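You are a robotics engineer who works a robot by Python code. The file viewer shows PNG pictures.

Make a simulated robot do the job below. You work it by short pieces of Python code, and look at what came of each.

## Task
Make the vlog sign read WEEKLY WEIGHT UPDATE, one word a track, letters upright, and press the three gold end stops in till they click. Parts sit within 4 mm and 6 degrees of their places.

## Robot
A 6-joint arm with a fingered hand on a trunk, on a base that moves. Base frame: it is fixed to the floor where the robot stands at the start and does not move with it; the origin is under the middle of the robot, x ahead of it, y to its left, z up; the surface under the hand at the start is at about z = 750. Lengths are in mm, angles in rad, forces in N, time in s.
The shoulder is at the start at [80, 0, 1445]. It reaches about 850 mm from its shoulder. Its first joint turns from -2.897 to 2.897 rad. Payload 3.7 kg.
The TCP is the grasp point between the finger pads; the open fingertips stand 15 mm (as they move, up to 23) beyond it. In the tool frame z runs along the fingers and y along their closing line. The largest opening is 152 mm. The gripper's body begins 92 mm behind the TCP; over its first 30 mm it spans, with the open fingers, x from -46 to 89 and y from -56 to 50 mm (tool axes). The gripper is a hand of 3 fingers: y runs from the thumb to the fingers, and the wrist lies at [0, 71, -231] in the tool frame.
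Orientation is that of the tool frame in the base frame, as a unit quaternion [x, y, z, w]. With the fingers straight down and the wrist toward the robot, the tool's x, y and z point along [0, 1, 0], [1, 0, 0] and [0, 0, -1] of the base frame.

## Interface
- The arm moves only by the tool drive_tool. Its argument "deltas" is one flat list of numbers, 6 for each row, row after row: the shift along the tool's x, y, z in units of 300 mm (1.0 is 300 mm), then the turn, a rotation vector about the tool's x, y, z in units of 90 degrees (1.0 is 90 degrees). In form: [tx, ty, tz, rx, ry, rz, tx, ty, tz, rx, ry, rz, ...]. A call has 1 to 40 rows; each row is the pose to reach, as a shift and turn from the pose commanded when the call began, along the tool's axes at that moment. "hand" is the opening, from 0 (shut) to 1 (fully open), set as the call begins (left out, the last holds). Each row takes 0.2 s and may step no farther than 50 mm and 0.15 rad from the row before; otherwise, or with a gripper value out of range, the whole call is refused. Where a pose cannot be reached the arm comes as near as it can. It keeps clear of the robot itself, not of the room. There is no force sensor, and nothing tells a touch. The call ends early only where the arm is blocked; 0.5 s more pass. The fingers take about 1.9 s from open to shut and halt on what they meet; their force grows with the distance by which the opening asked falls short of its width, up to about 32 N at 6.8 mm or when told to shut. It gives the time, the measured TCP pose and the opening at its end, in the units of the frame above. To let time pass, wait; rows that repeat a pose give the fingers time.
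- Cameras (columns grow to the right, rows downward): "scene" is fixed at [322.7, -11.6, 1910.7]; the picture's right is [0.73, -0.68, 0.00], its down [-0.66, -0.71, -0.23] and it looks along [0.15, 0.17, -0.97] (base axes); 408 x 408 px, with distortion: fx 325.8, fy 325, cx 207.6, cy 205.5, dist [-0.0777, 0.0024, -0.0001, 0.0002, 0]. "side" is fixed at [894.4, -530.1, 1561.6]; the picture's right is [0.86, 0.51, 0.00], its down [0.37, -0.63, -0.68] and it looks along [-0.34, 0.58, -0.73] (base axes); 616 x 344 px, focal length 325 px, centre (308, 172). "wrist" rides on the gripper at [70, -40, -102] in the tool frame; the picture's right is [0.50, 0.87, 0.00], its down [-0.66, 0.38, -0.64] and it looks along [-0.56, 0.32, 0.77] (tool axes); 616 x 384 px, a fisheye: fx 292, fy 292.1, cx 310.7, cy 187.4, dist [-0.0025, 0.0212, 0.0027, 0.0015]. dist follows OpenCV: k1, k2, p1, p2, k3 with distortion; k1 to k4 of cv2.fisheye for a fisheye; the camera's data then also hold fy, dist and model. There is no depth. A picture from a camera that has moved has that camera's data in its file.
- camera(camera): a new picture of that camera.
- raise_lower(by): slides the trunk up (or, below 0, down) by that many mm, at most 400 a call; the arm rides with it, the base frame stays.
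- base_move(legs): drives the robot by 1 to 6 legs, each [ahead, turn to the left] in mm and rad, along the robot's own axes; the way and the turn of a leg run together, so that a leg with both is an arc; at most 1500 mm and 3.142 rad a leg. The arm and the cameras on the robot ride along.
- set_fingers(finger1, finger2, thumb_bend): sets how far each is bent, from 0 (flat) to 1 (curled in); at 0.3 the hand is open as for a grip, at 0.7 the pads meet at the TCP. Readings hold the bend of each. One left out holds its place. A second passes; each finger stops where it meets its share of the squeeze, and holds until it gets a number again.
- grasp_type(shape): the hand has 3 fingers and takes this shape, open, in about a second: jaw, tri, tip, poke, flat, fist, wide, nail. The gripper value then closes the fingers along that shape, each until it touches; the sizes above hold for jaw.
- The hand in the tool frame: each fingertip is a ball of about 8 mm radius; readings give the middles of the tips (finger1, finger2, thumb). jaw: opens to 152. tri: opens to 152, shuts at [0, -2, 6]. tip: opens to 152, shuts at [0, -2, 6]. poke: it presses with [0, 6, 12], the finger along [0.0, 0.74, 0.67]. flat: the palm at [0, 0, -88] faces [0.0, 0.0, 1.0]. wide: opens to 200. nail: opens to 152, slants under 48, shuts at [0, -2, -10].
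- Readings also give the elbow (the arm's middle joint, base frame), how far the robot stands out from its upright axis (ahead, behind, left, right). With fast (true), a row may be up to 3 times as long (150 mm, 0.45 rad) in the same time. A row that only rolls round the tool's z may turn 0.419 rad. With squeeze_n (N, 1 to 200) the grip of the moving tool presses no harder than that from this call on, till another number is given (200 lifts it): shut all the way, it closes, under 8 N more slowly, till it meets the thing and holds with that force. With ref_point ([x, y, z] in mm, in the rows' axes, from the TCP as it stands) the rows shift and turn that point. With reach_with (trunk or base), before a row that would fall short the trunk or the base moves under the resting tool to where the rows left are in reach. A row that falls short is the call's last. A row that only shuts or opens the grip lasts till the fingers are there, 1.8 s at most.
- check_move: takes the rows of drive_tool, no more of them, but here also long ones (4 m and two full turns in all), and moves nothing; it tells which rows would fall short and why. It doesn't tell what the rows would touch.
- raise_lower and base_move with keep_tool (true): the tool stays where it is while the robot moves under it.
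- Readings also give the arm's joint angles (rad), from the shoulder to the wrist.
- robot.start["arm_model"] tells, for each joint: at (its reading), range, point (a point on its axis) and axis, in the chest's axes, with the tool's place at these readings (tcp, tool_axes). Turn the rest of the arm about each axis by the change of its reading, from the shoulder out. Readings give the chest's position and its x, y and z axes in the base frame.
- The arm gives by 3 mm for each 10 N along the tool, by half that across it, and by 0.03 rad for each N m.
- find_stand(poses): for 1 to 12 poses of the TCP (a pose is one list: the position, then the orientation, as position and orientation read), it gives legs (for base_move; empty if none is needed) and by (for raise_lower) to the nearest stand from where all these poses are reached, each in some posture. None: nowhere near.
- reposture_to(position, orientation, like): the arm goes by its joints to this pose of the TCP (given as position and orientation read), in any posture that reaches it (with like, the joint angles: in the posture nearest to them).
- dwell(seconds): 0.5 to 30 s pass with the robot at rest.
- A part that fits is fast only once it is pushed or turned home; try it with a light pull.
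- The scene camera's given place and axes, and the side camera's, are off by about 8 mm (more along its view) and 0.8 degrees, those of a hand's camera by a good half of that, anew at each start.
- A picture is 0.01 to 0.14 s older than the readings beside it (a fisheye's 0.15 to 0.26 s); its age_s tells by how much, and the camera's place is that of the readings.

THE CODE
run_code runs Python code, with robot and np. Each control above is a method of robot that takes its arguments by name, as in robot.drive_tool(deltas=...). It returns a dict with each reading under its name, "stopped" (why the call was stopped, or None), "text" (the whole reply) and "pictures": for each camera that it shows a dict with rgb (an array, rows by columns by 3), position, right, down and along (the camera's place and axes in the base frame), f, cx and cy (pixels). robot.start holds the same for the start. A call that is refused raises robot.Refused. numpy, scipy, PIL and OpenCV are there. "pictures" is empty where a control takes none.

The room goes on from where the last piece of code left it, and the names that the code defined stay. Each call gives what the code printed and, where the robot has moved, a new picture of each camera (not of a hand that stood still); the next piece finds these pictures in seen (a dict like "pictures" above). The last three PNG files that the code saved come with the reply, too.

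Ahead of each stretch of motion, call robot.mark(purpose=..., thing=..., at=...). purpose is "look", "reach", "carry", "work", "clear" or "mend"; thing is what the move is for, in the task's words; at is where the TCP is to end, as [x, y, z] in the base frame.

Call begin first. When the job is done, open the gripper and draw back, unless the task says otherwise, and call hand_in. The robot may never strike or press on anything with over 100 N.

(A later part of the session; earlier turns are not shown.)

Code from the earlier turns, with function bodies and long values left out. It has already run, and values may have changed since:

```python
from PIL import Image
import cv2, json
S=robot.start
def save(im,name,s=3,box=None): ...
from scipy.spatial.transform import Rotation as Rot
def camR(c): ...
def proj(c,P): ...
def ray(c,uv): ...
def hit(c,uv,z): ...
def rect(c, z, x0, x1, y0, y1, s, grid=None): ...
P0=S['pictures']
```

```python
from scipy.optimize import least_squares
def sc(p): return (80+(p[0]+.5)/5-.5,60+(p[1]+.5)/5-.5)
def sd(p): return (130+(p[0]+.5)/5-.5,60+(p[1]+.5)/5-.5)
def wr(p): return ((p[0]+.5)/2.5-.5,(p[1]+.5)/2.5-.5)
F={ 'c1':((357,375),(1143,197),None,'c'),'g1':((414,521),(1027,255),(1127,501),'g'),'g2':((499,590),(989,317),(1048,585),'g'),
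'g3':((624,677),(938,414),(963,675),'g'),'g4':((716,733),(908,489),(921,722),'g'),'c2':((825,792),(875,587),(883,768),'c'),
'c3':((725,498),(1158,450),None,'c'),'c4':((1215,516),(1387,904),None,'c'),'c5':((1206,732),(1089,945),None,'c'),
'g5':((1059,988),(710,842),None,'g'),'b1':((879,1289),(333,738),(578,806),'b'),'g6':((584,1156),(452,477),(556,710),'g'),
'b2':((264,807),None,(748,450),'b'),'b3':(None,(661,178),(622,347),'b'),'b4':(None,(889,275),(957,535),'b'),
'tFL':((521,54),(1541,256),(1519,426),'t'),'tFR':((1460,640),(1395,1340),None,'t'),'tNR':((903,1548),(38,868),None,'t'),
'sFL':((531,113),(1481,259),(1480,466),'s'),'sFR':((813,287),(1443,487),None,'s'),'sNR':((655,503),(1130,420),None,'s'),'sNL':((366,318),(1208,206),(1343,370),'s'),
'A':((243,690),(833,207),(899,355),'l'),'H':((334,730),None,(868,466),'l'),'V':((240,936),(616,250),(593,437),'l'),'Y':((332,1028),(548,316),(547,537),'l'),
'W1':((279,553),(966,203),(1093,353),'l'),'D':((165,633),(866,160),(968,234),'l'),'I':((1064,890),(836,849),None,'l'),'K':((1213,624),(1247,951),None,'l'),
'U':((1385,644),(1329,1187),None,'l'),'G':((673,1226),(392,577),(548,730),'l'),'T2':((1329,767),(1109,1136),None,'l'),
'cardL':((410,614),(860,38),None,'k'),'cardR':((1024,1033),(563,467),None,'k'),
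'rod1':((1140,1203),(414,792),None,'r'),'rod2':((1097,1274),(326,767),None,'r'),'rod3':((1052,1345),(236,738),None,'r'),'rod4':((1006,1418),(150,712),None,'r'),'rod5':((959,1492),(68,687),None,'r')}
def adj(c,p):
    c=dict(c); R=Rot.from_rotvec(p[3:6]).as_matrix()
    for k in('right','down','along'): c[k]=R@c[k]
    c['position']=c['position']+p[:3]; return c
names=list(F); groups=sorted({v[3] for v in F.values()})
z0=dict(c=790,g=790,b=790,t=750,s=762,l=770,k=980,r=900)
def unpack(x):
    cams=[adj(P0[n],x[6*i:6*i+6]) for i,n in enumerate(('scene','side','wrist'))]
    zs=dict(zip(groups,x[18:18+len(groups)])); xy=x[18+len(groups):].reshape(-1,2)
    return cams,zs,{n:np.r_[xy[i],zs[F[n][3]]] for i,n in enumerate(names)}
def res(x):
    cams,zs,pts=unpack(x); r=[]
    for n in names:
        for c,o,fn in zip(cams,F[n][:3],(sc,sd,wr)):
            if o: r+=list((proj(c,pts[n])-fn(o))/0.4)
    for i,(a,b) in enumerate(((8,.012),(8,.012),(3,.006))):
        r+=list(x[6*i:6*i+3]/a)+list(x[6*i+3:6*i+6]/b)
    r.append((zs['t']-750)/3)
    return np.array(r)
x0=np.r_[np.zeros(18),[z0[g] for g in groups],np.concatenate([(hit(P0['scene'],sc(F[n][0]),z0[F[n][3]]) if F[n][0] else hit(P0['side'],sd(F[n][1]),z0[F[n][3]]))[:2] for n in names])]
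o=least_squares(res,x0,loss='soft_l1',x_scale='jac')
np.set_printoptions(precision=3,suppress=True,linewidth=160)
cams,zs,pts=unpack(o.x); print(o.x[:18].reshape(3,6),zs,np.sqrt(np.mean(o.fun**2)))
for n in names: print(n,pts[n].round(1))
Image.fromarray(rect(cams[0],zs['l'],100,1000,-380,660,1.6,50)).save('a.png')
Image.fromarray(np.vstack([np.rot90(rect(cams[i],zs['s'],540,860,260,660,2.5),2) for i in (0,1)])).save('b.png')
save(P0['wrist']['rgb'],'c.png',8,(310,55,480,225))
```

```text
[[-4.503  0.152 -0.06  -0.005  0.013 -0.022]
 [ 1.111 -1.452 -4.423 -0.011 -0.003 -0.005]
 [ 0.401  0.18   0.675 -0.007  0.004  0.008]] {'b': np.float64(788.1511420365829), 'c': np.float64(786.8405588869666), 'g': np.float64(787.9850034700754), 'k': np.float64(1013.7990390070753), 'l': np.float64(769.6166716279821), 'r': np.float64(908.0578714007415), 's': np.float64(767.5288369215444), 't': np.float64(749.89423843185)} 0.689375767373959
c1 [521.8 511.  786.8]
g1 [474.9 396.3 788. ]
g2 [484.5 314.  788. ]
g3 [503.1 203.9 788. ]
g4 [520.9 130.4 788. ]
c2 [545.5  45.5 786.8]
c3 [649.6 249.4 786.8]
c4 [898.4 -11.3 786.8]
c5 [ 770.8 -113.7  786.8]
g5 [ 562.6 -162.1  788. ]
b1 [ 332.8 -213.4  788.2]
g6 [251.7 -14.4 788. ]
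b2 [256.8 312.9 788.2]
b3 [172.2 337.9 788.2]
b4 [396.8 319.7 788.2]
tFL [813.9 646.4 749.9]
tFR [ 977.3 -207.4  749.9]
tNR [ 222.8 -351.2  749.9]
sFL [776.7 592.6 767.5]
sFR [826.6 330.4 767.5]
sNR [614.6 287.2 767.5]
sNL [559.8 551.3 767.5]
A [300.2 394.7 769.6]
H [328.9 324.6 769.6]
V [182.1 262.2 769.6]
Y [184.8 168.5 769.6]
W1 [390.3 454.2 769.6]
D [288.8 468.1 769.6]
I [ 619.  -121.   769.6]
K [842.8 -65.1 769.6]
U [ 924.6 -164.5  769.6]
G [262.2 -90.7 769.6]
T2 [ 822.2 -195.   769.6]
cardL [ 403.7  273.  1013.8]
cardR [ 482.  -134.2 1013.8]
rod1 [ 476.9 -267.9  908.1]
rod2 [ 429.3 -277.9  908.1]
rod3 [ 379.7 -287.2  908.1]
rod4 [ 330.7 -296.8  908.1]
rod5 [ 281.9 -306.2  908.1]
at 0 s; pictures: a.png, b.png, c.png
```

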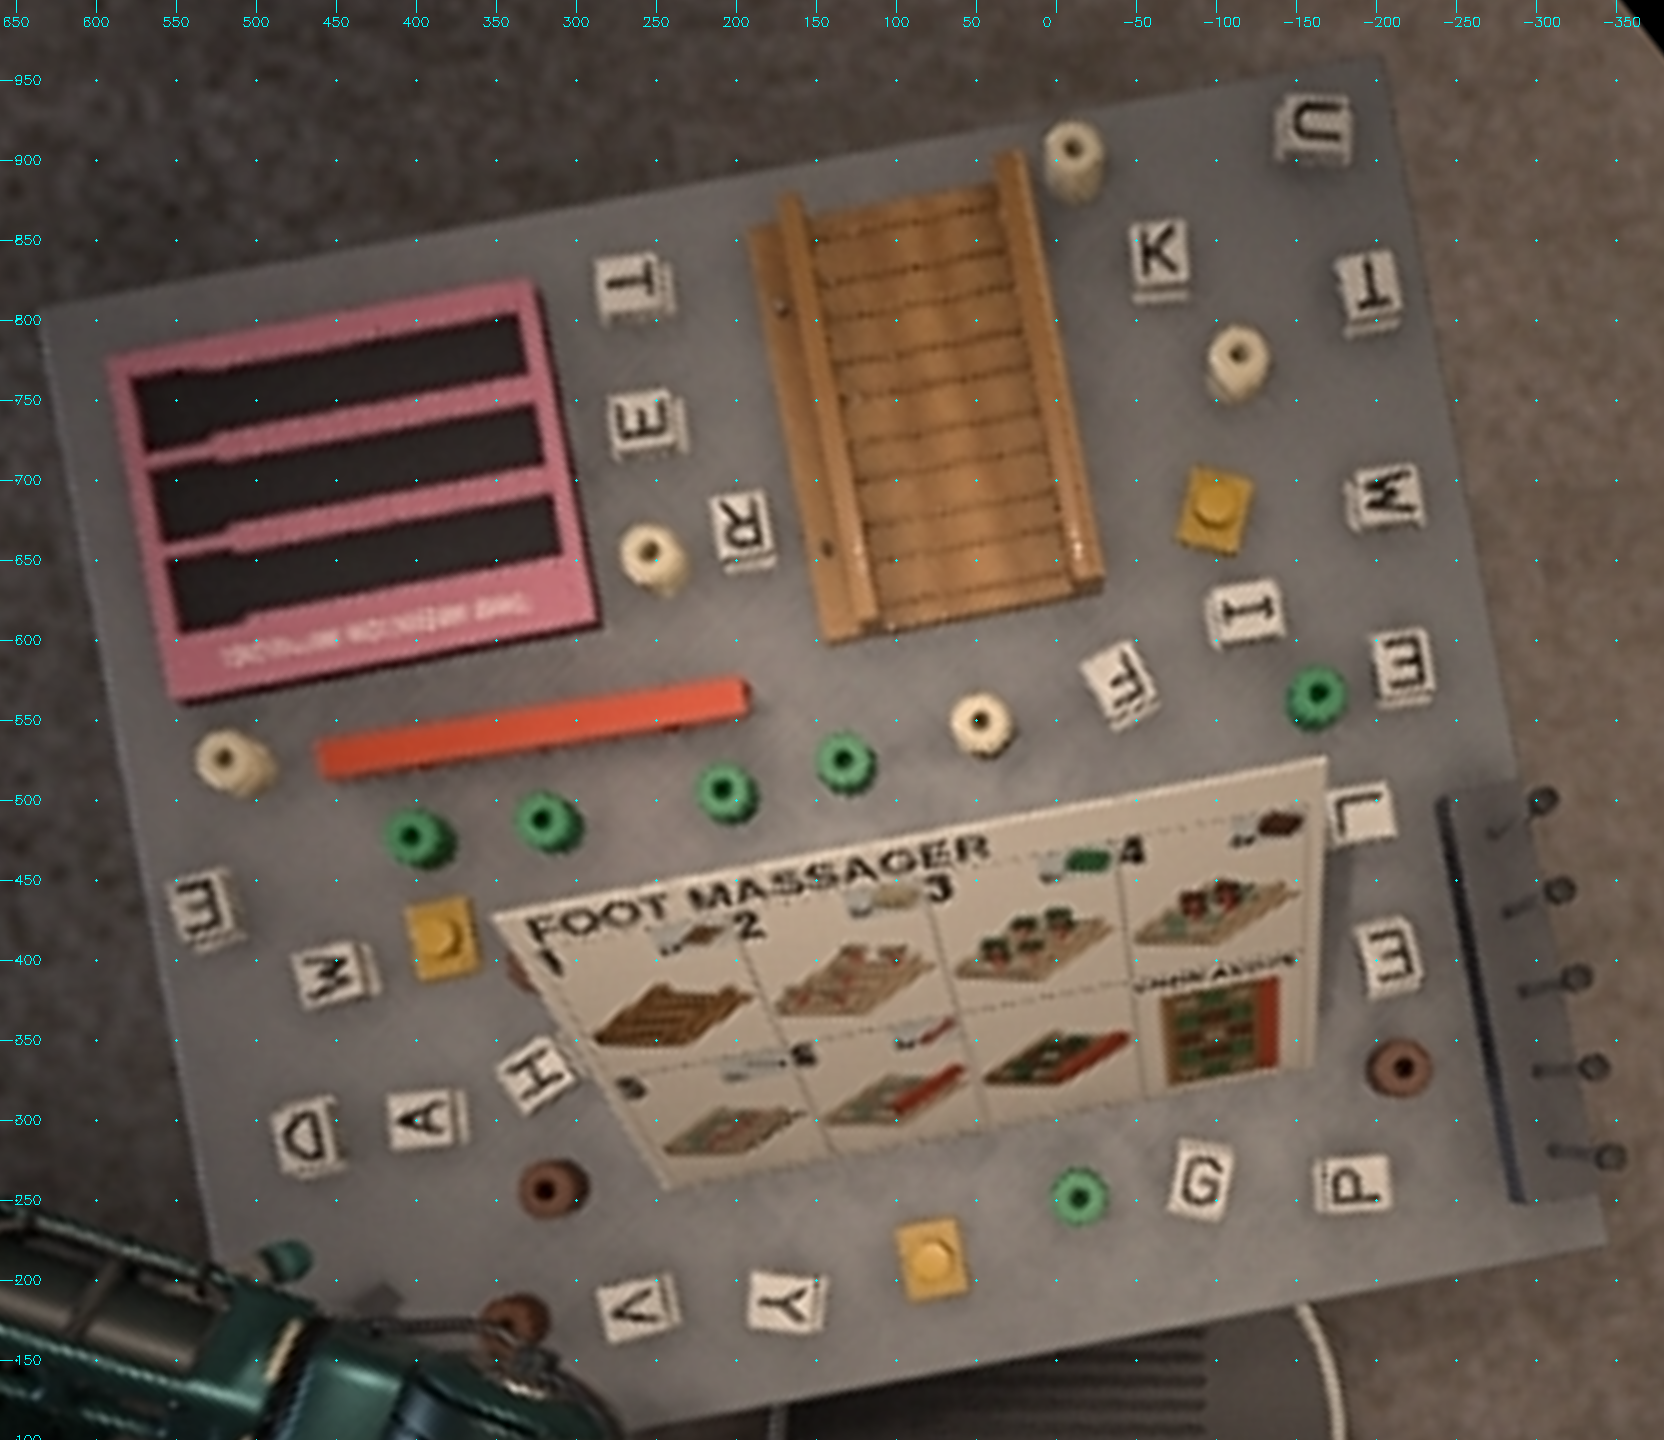

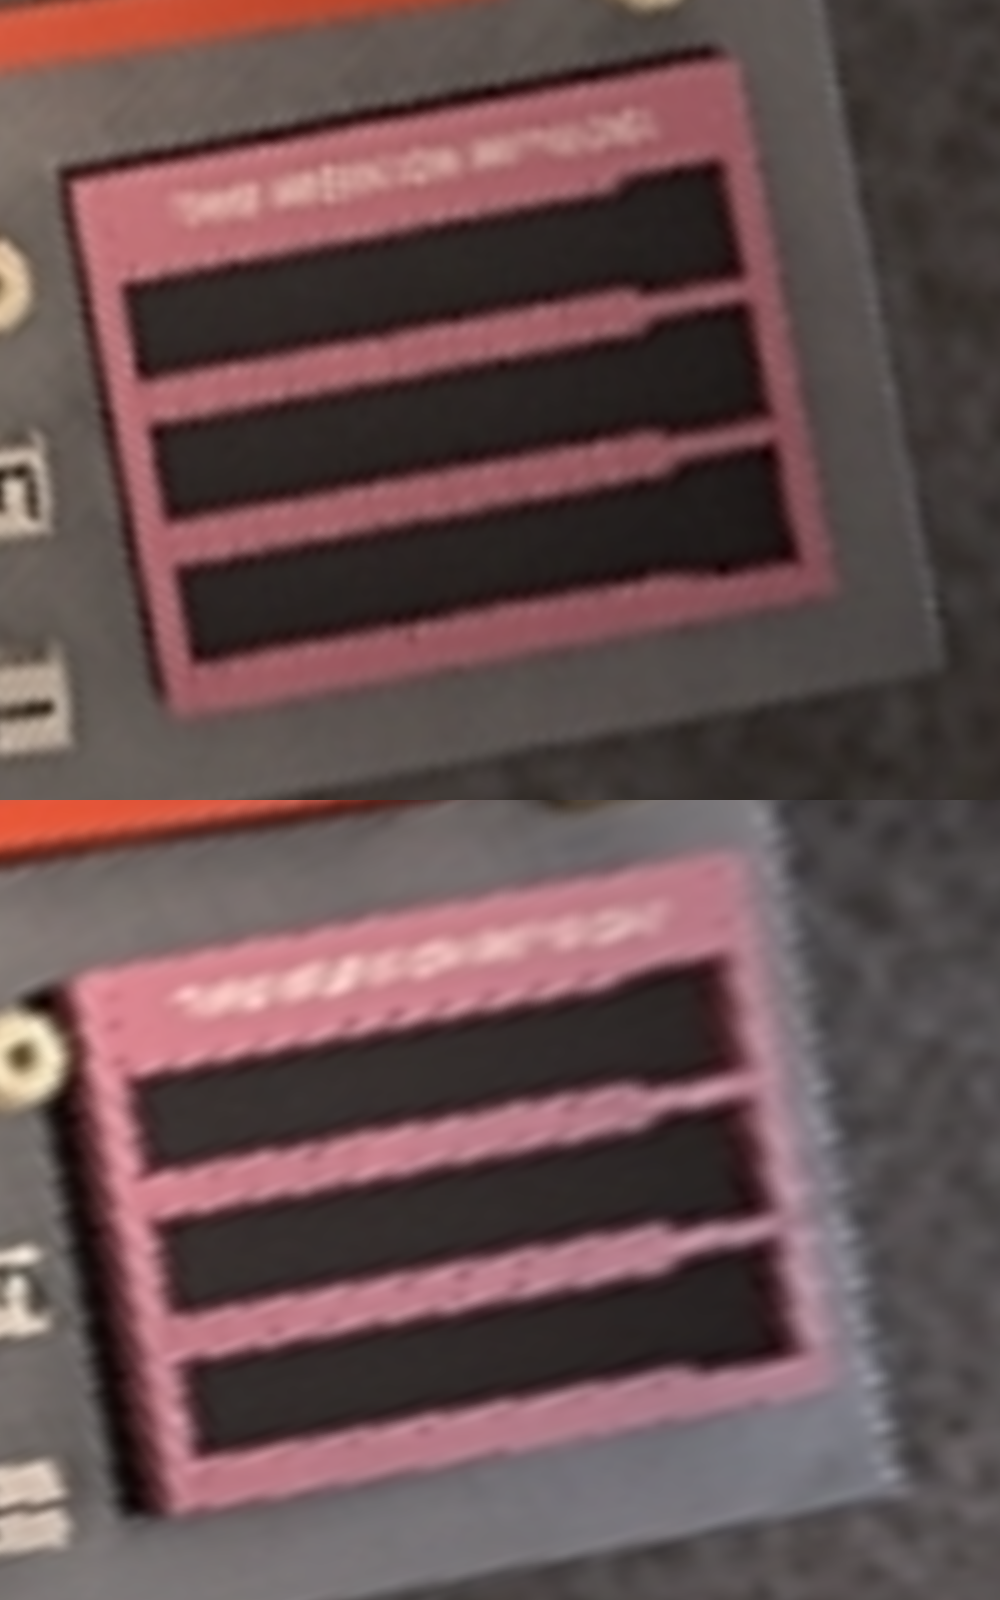

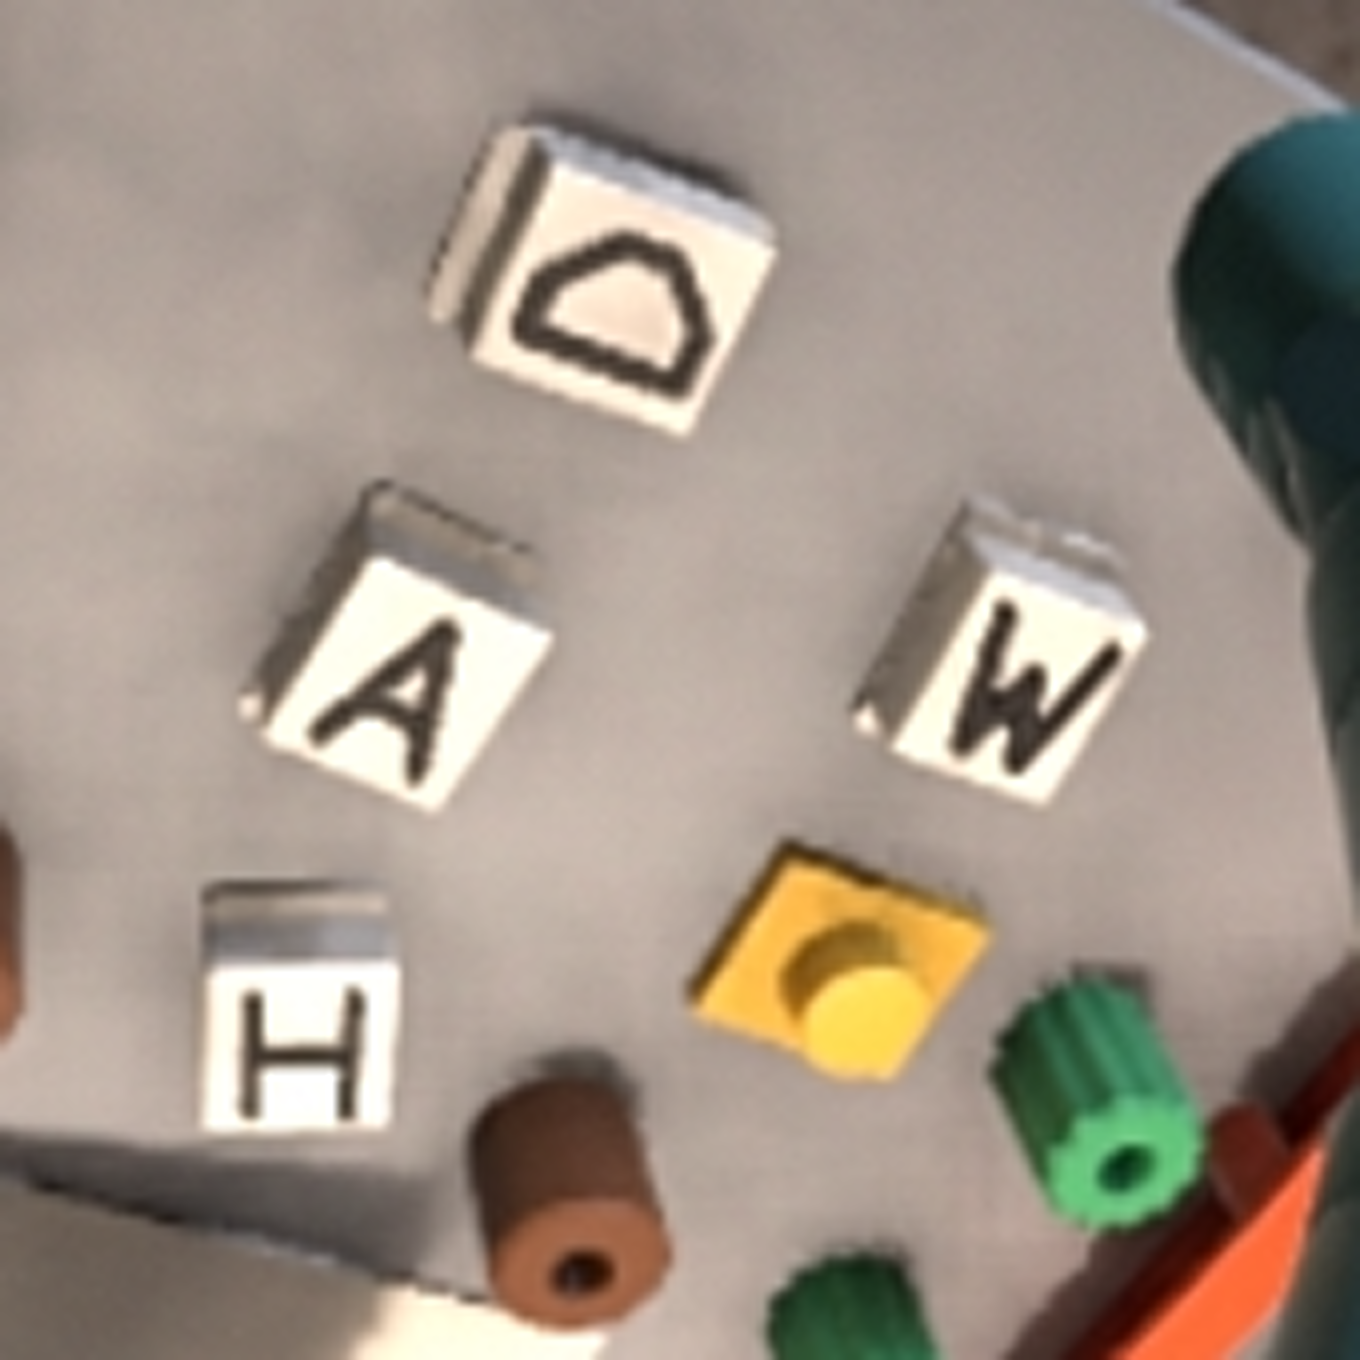

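```python
Image.fromarray(rect(cams[2],770,250,450,290,510,6,10)).save('a.png')
g=lambda im,ga=0.6:(255*(im/255.)**ga).astype(np.uint8)
save(g(P0['side']['rgb']),'b.png',5,(60,0,360,150))
save(g(P0['scene']['rgb']),'c.png',5,(0,110,230,408))
w=cams[2]
def wz(p): return (310+(p[0]+.5)/8-.5,55+(p[1]+.5)/8-.5)
for n,cs in dict(D=[(555,160),(778,250),(688,438),(470,355)],A=[(382,558),(555,635),(437,815),(261,738)],W=[(985,570),(1150,630),(1047,808),(890,750)],H=[(203,962),(403,962),(390,1128),(202,1130)]).items():
    p=hit(w,[wz(c) for c in cs],770); print(n,p.mean(0),np.linalg.norm(p-np.roll(p,-1,0),axis=1))
p=hit(w,[wz(c) for c in [(797,865),(992,935),(890,1080),(692,1010)]],755); print(p,np.linalg.norm(p-np.roll(p,-1,0),axis=1))
```

```text
D [288.667 469.836 770.   ] [37.444 33.4   37.655 33.024]
A [300.473 397.121 770.   ] [32.157 38.729 34.1   37.782]
W [390.386 454.214 770.   ] [34.939 38.38  34.731 36.806]
H [328.357 325.598 770.   ] [35.376 39.229 35.275 39.489]
[[391.254 399.219 755.   ]
 [436.667 408.26  755.   ]
 [444.534 370.452 755.   ]
 [396.532 362.521 755.   ]] [46.304 38.618 48.653 37.076]
at 0 s; pictures: a.png, b.png, c.png
```

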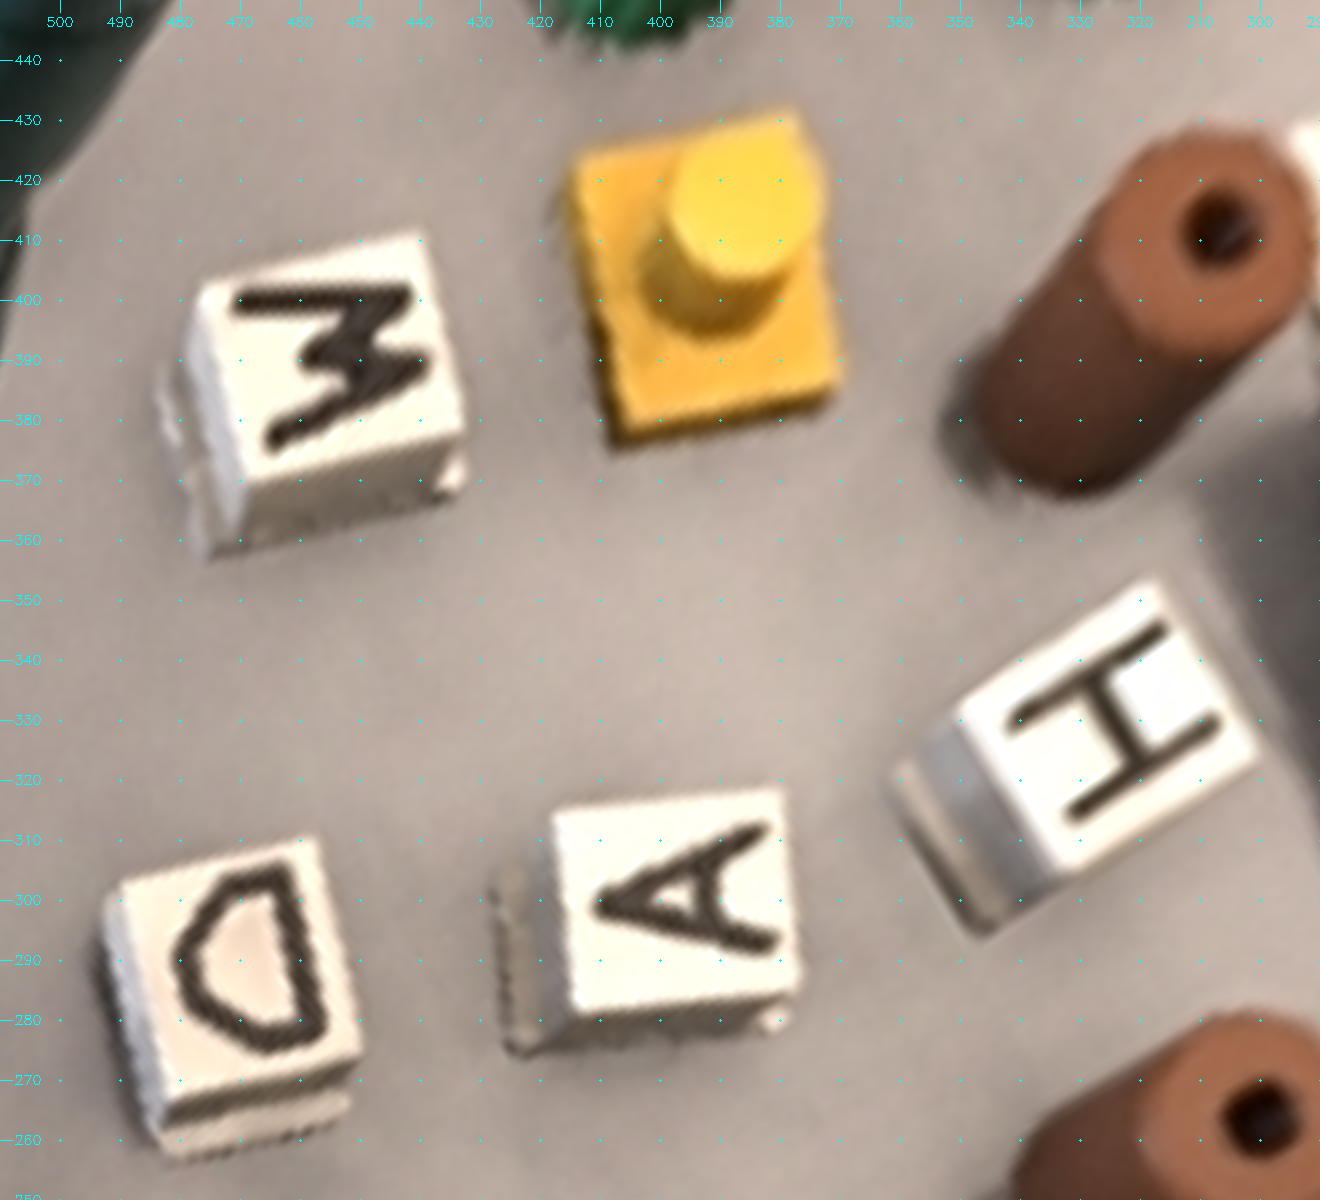

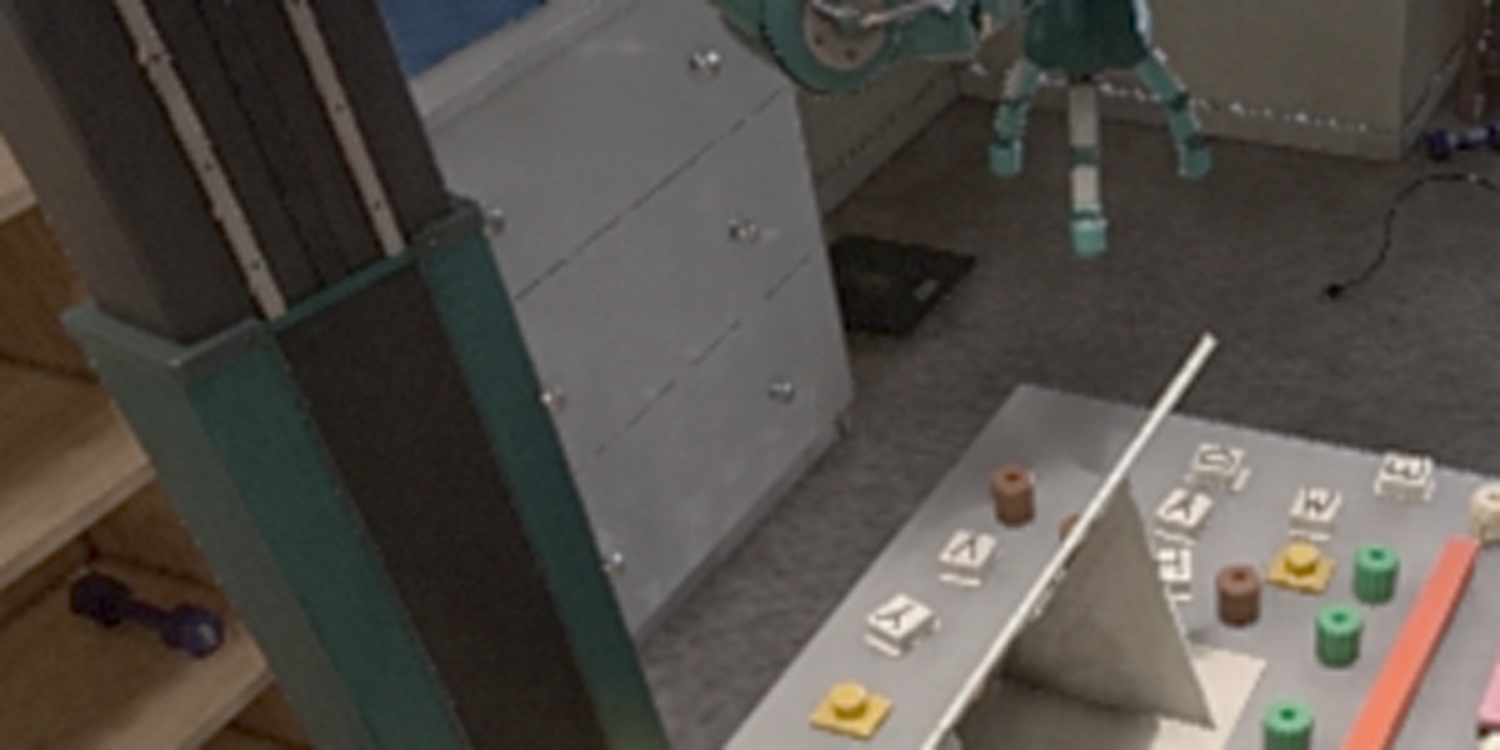

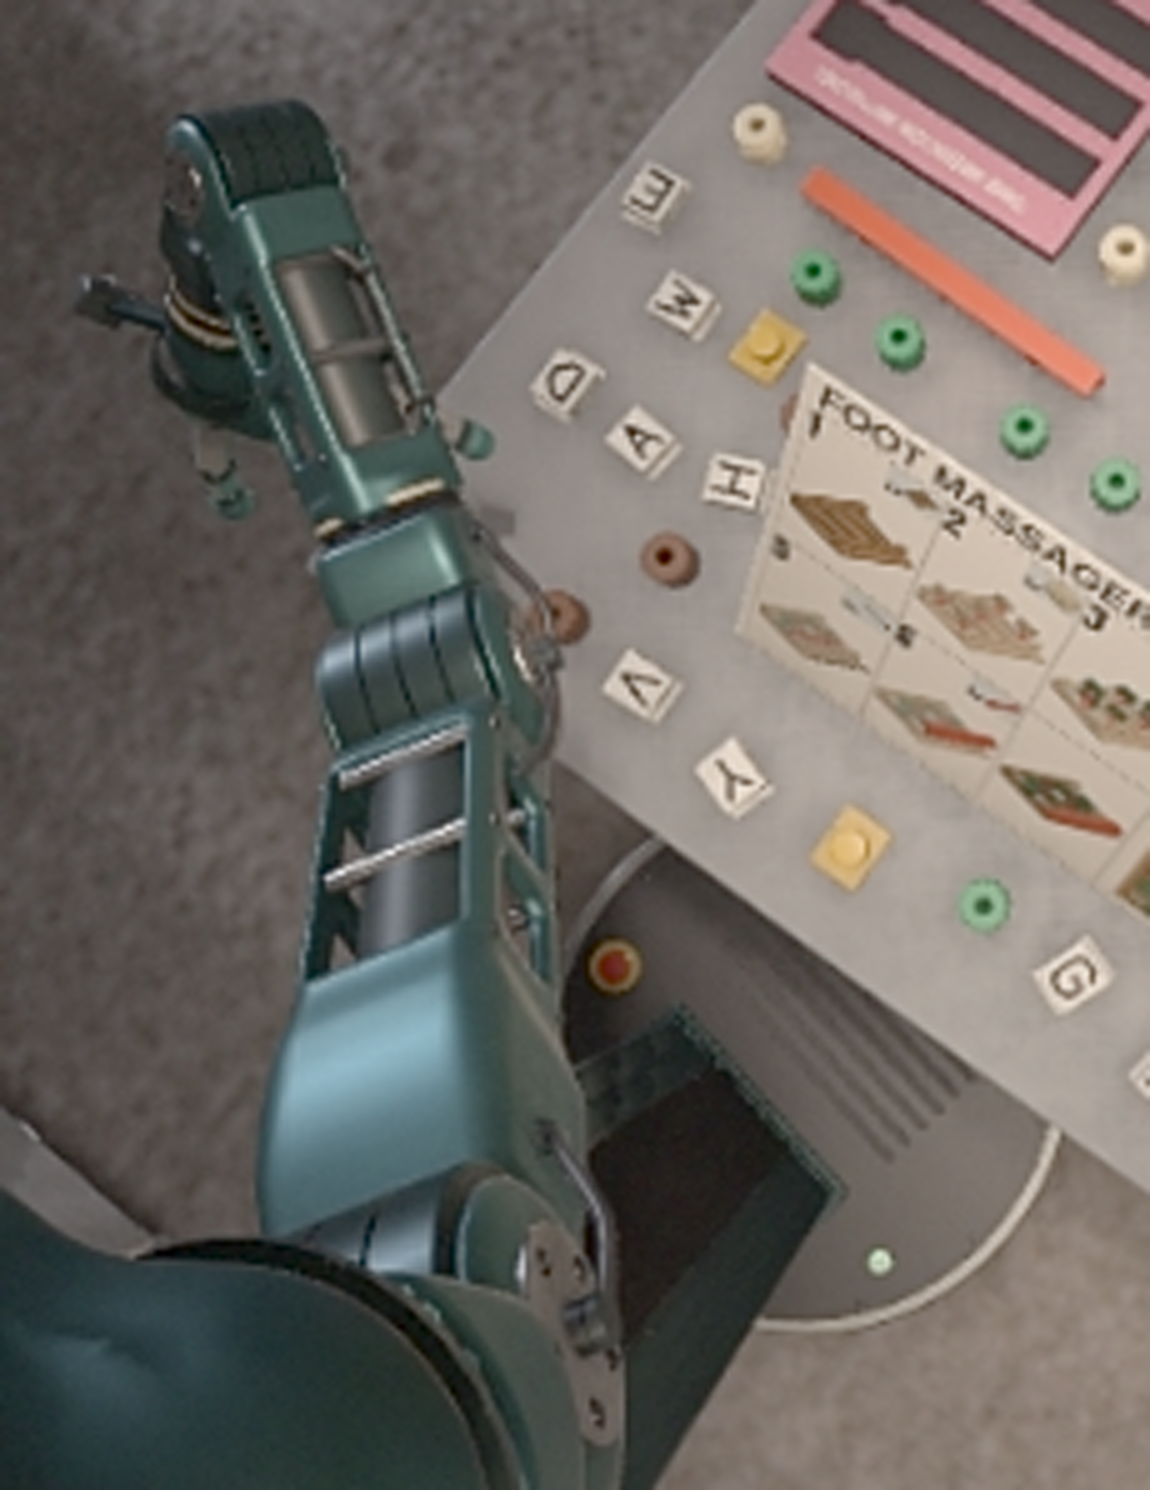

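```python
def gam(c,ga=.6):
    c=dict(c); c['rgb']=g(c['rgb'],ga); return c
Image.fromarray(rect(gam(cams[0]),0,-1000,2600,-1700,2200,.4,200)).save('a.png')
Image.fromarray(rect(gam(cams[1]),0,-1400,2600,-1500,2800,.4,200)).save('b.png')
save(g(P0['side']['rgb']),'c.png',3)
```

```text
at 0 s; pictures: a.png, b.png, c.png
```

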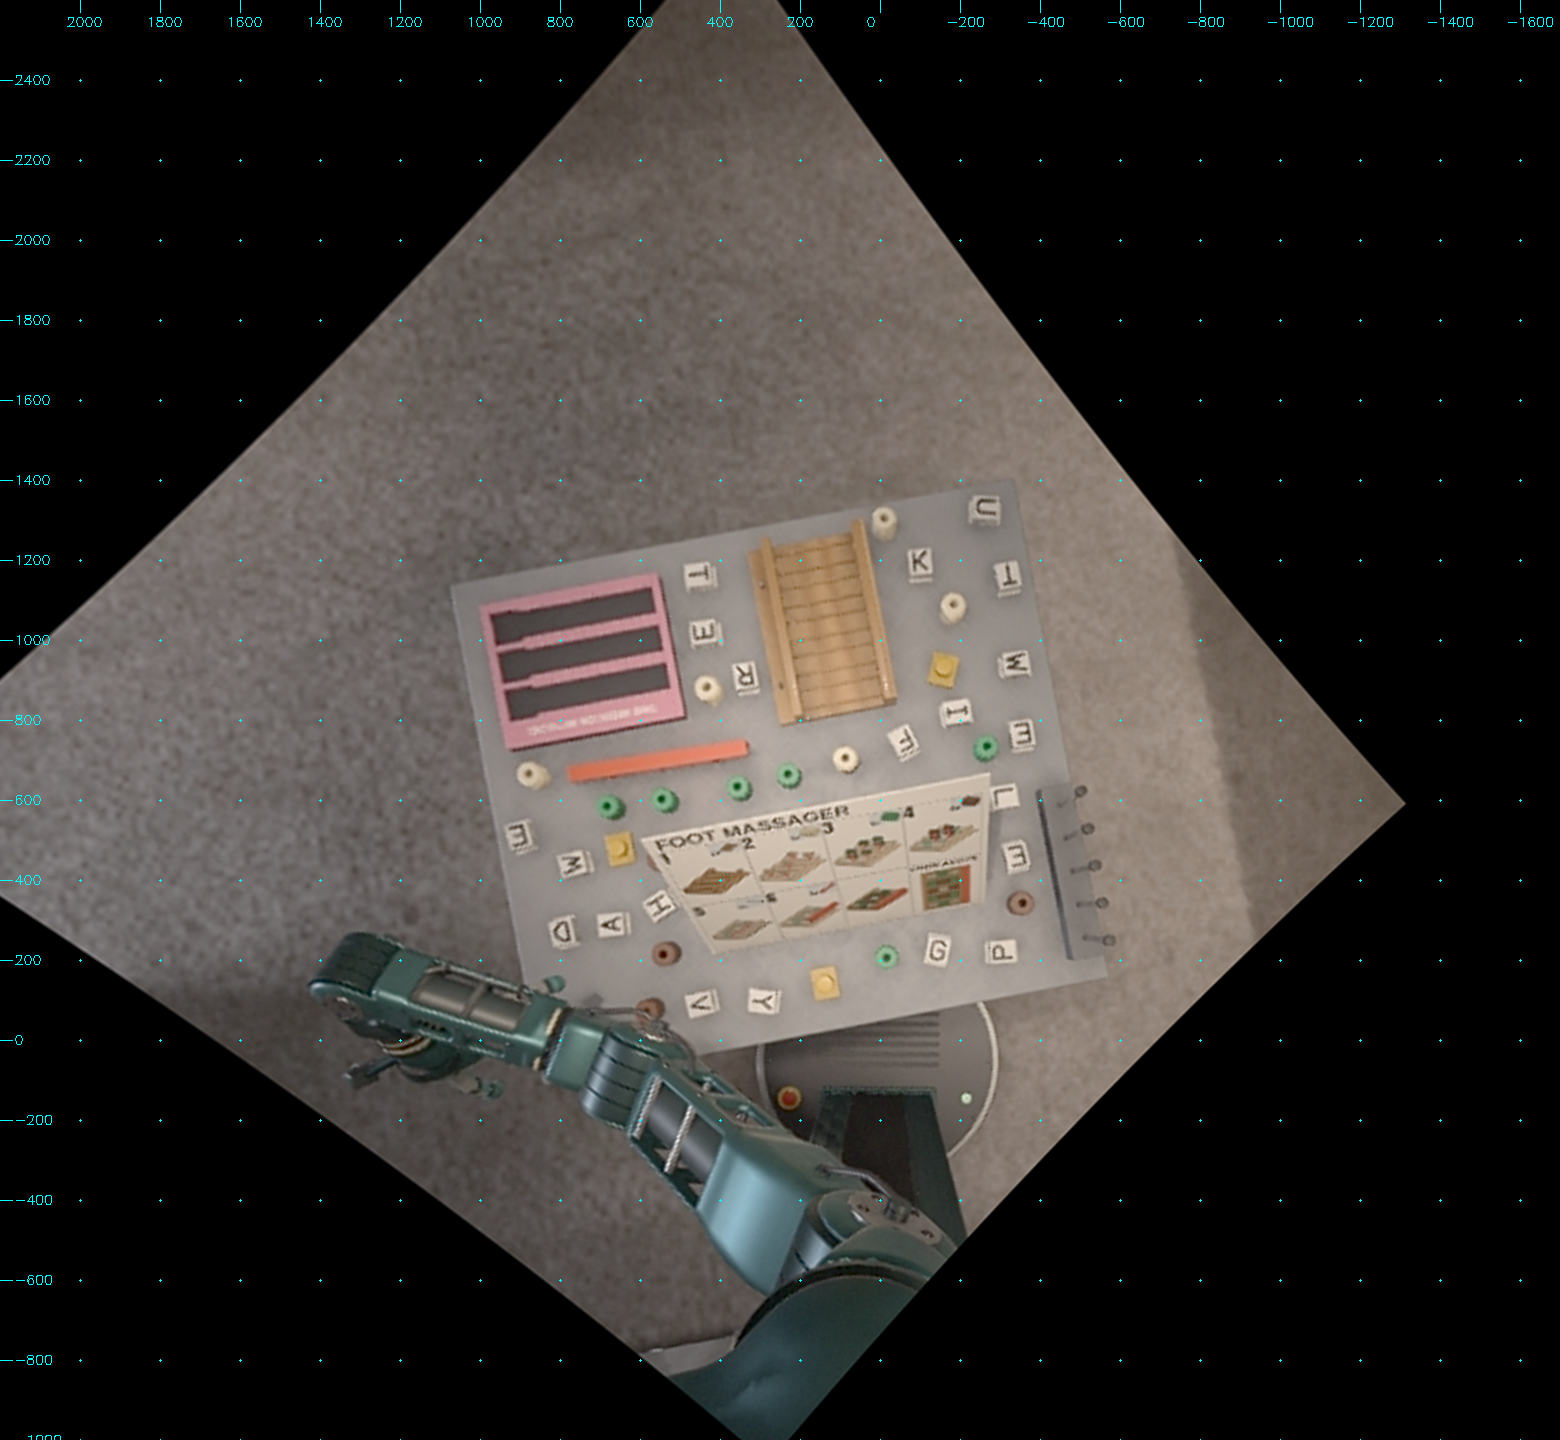

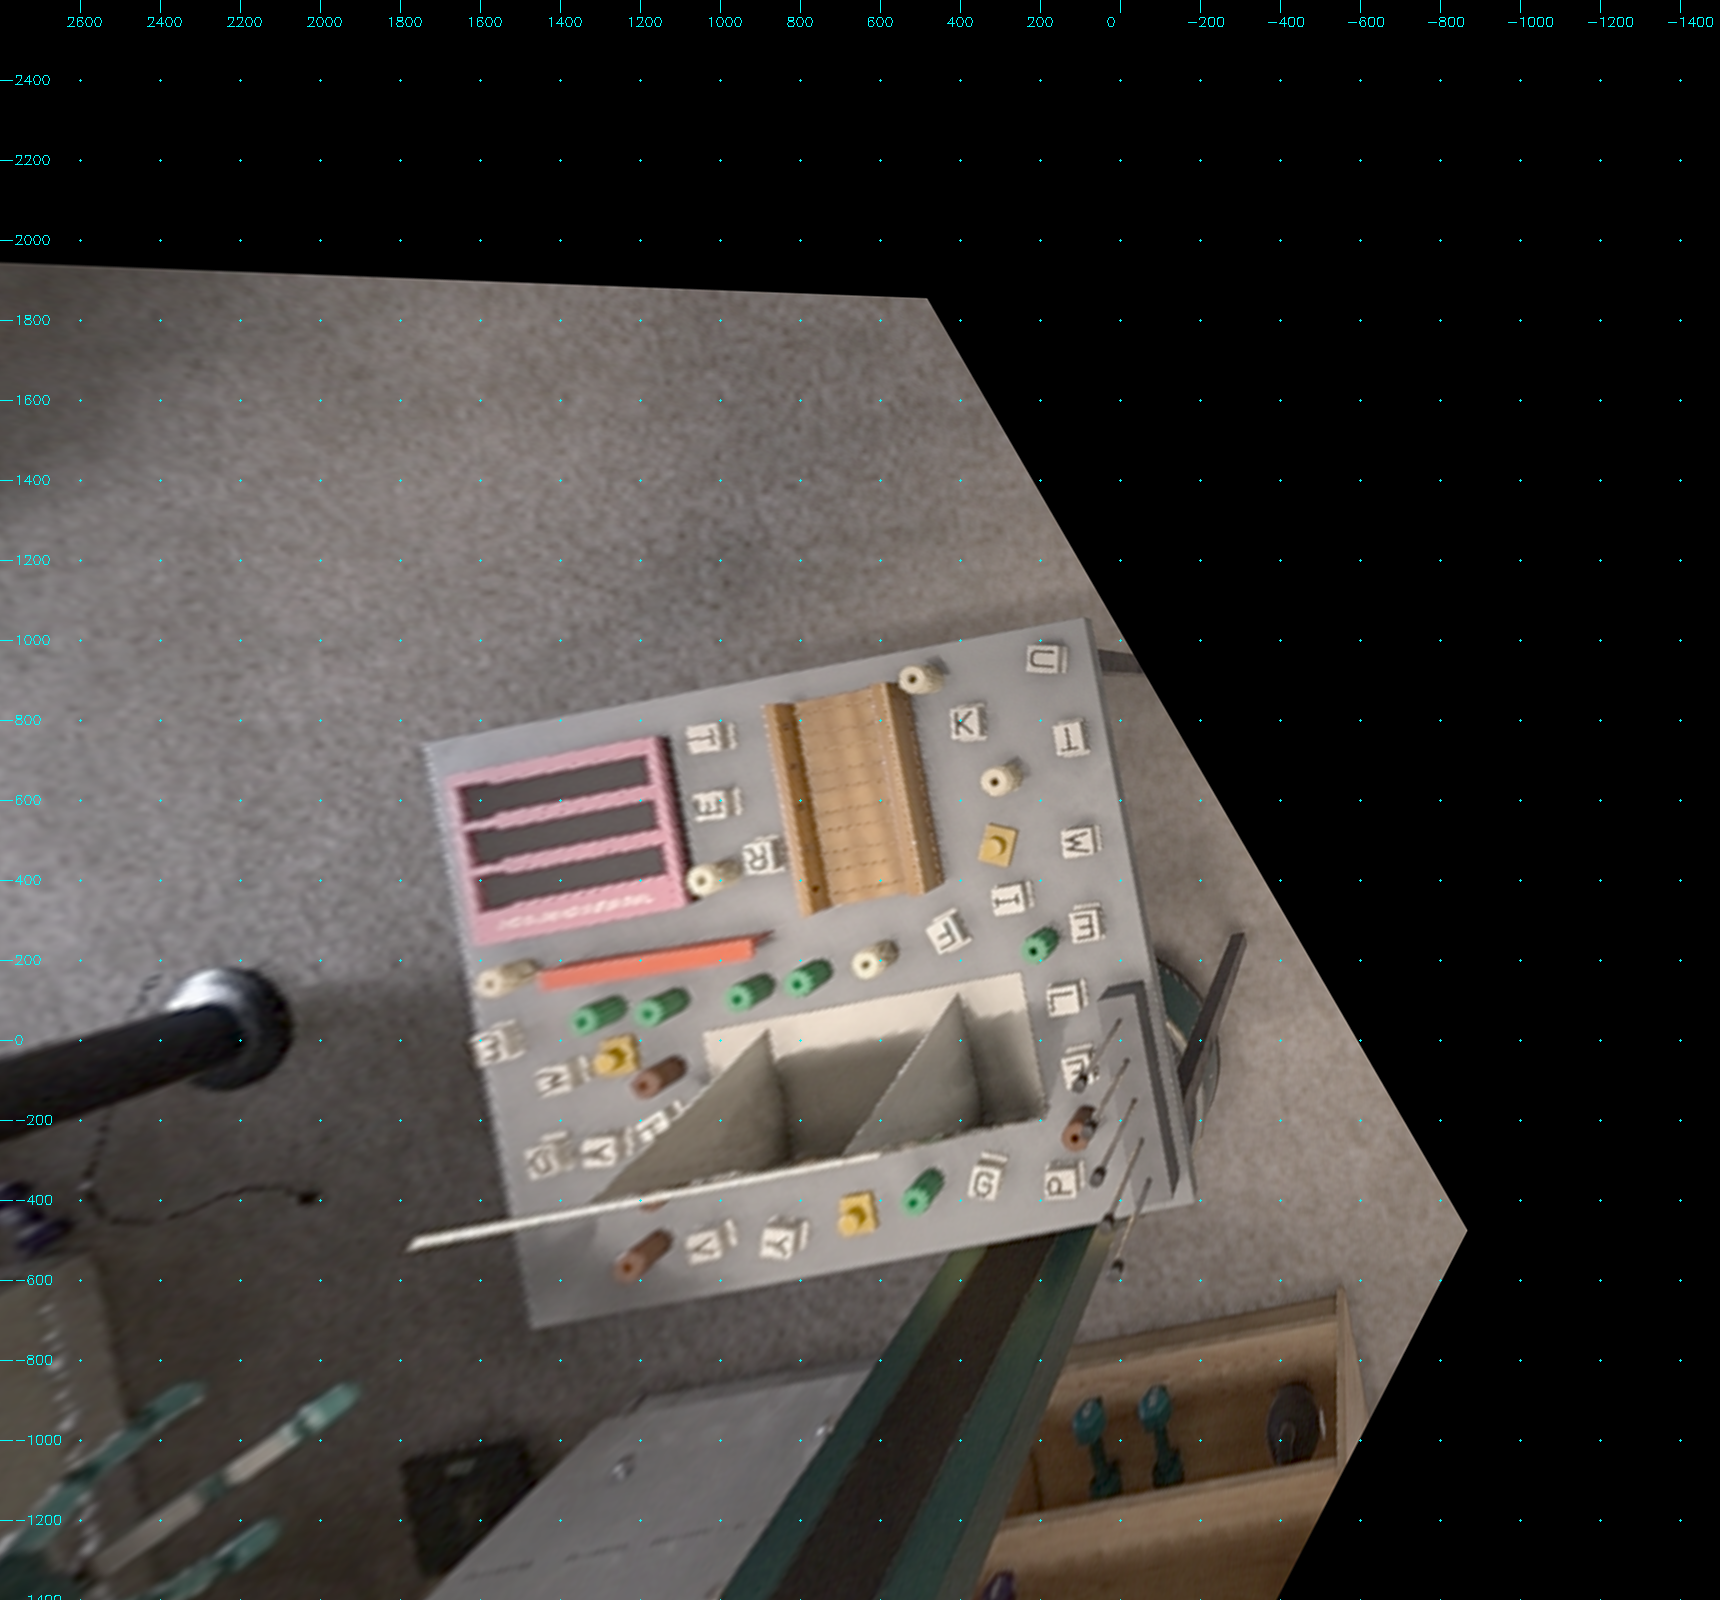

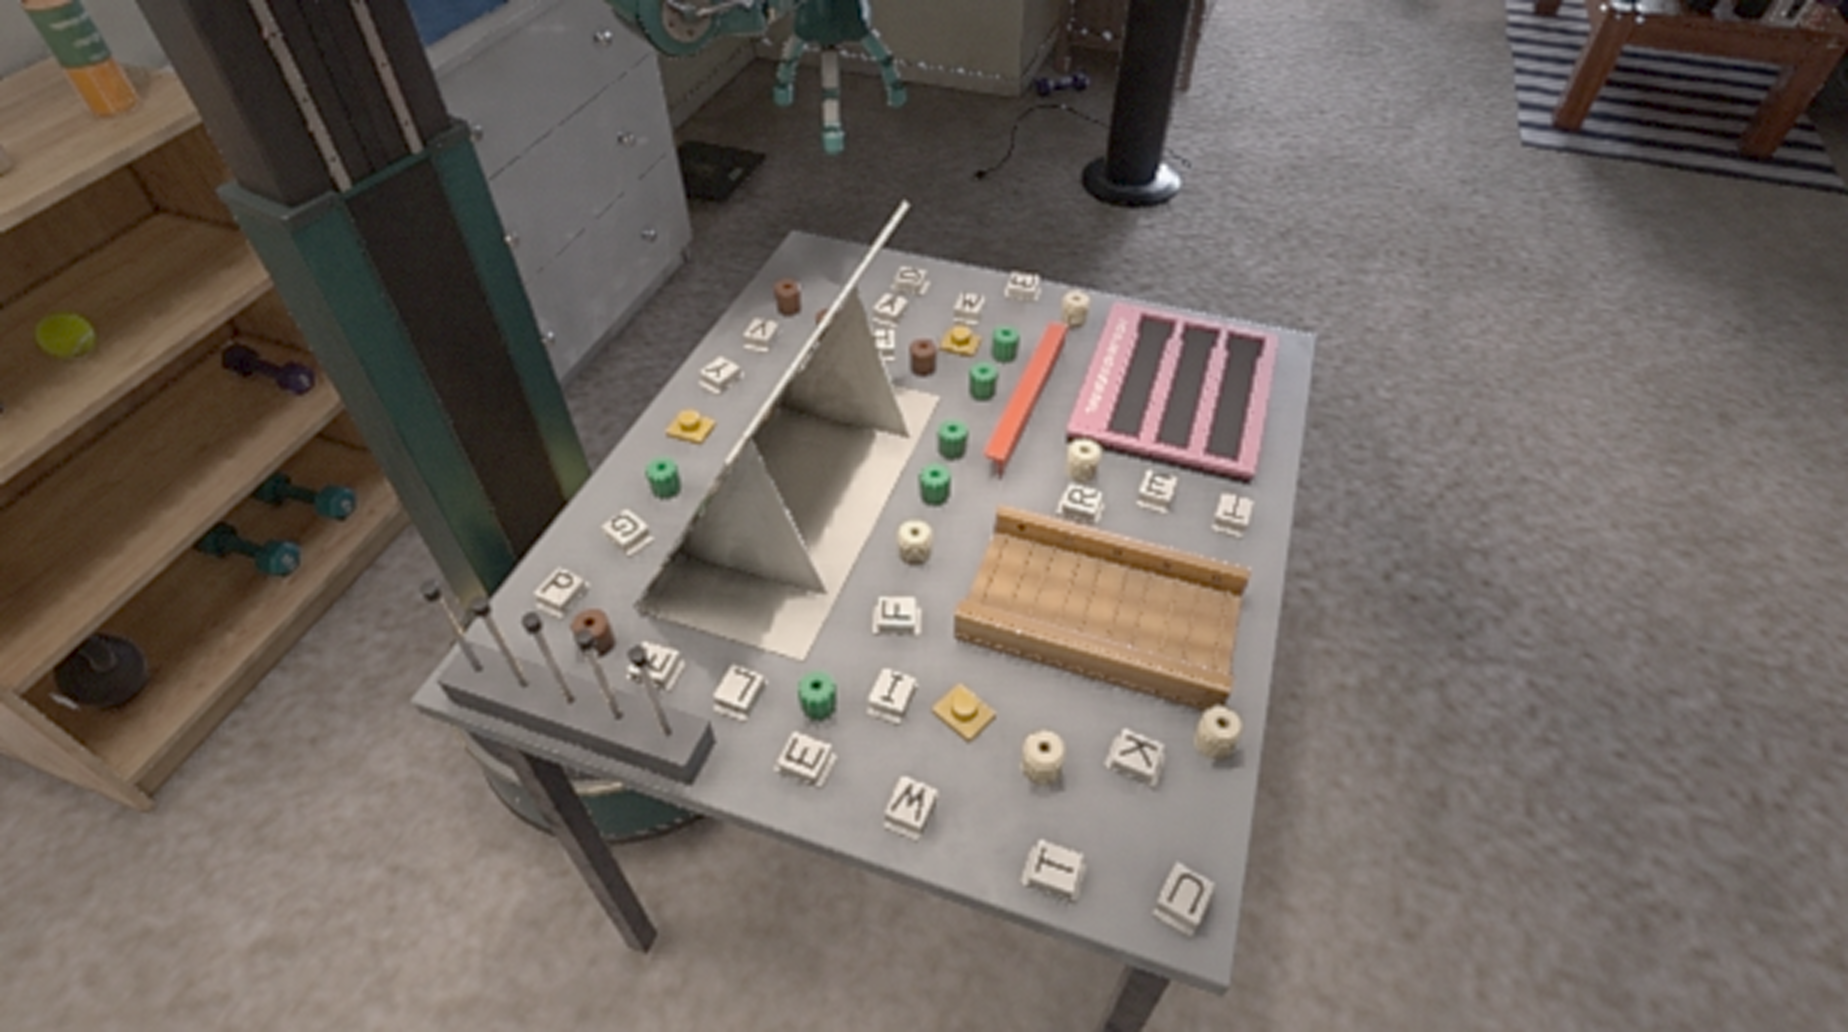

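```python
AM=S['arm_model']; Q0=np.array(AM['at']); RNG=np.array(AM['range']); PT=np.array(AM['point']); AX=np.array(AM['axis'])
TCP0=np.array(AM['tcp']); R0=np.array(AM['tool_axes']).T
R0=Rot.from_matrix(R0).as_matrix()
JJ=[0,1,3,4,5,6]
def rv(a,t):
    a=a/np.linalg.norm(a); K=np.array([[0,-a[2],a[1]],[a[2],0,-a[0]],[-a[1],a[0],0]]); return np.eye(3)+np.sin(t)*K+(1-np.cos(t))*K@K
def Rz(t): c,s=np.cos(t),np.sin(t); return np.array([[c,-s,0],[s,c,0],[0,0,1.]])
def fk(q):
    R=np.eye(3); t=np.zeros(3); out={}
    for j in JJ:
        out[j]=(R@PT[j]+t,R@AX[j])
        Rj=rv(AX[j],q[j]-Q0[j]); t=t+R@(PT[j]-Rj@PT[j]); R=R@Rj
    return R@TCP0+t,R@R0,out
WR=R0.T@(PT[5]-TCP0); FL=R0.T@AX[6]; FL/=np.linalg.norm(FL); print(WR,FL)
p,R,o=fk(np.zeros(7)); print(p,R,o)
L1=np.linalg.norm(PT[3]-PT[1]); L2=np.linalg.norm(PT[5]-PT[3])
e=o[3][0]-o[1][0]; A1=np.arctan2(e[0],-e[2]); e=o[5][0]-o[3][0]; A2=np.arctan2(e[0],-e[2]); print(L1,L2,A1,A2)
RZ0=R; AZ={j:o[j][1]/np.linalg.norm(o[j][1]) for j in JJ}
def wrap(a): return (a+np.pi)%(2*np.pi)-np.pi
def sang(a,b,n):
    a=a-n*(a@n); b=b-n*(b@n); return np.arctan2(np.cross(a,b)@n,a@b)
def ik(p,R,flip=-1):
    # chest frame; elbow-down branch
    w=p+R@WR-np.array([80,0,0]); r=np.hypot(w[0],w[1]); d=np.linalg.norm(w)
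    if d>L1+L2-.5: return None
    q=np.zeros(7); q[0]=-np.arctan2(w[1],w[0])
    bend=np.arccos(np.clip((d*d-L1*L1-L2*L2)/(2*L1*L2),-1,1))
    a1=np.arctan2(r,-w[2])-np.arctan2(L2*np.sin(bend),L1+L2*np.cos(bend))
    q[1]=a1-A1; q[3]=a1+bend-A2-q[1]
    Ra=rv(AZ[0],q[0])@rv(AZ[1],q[1])@rv(AZ[3],q[3])
    M=Ra.T@R@RZ0.T; f=M@AZ[6]
    q[5]=flip*np.arccos(np.clip(f@AZ[4],-1,1))
    q[4]=sang(rv(AZ[5],q[5])@AZ[6],f,AZ[4])
    M2=(rv(AZ[4],q[4])@rv(AZ[5],q[5])).T@M
    q[6]=sang(AZ[5],M2@AZ[5],AZ[6])
    return q
print(ik(TCP0,R0),Q0)
def Rdown(a):
    y=np.array([np.cos(a),np.sin(a),0]); z=np.array([0,0,-1.]); return np.array([np.cross(y,z),y,z]).T
for a in range(0,360,30):
    print(a,ik(np.array([480,0,-480.]),Rdown(np.radians(a))))
```

```text
[   0.002   70.692 -230.572] [ 0.    -0.643  0.766]
[ 173.956   -0.115 -824.92 ] [[-0.     0.766  0.643]
 [ 1.    -0.     0.   ]
 [ 0.     0.643 -0.766]] {0: (array([80. , -0.2, 98.3]), array([ 0.,  0., -1.])), 1: (array([79.982, -0.187,  0.1  ]), array([-0., -1., -0.])), 3: (array([ 115.005,   -0.164, -341.258]), array([-0., -1., -0.])), 4: (array([  80.007,   -0.161, -424.918]), array([-0.,  0., -1.])), 5: (array([  79.915,   -0.126, -602.854]), array([-0., -1., -0.])), 6: (array([  79.927,   -0.14 , -672.775]), array([ 0.,  0., -1.]))}
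343.1501566370034 263.9361475811906 0.10224250693995826 -0.13334205879072872
[-1.201  0.645  0.     1.157  0.713 -1.984  1.437] [-1.201  0.646  0.     1.155  0.713 -1.983  1.436]
0 [-0.     0.548  0.     1.246 -0.    -2.492 -0.   ]
30 [-0.076  0.521  0.     1.294 -0.432 -2.415 -0.684]
60 [-0.14   0.447  0.     1.421 -0.688 -2.218 -1.236]
90 [-0.175  0.347  0.     1.585 -0.752 -1.956 -1.682]
120 [-0.166  0.243  0.     1.743 -0.651 -1.674 -2.103]
150 [-0.104  0.162  0.     1.857 -0.391 -1.434 -2.578]
180 [ 0.     0.131  0.     1.899 -0.    -1.332  3.142]
210 [ 0.104  0.162  0.     1.857  0.391 -1.434  2.578]
240 [ 0.166  0.243  0.     1.743  0.65  -1.674  2.103]
270 [ 0.175  0.347  0.     1.585  0.752 -1.956  1.682]
300 [ 0.14   0.447  0.     1.421  0.688 -2.218  1.236]
330 [ 0.076  0.521  0.     1.294  0.432 -2.415  0.684]
at 0 s; pictures: none, as the robot has not moved
```

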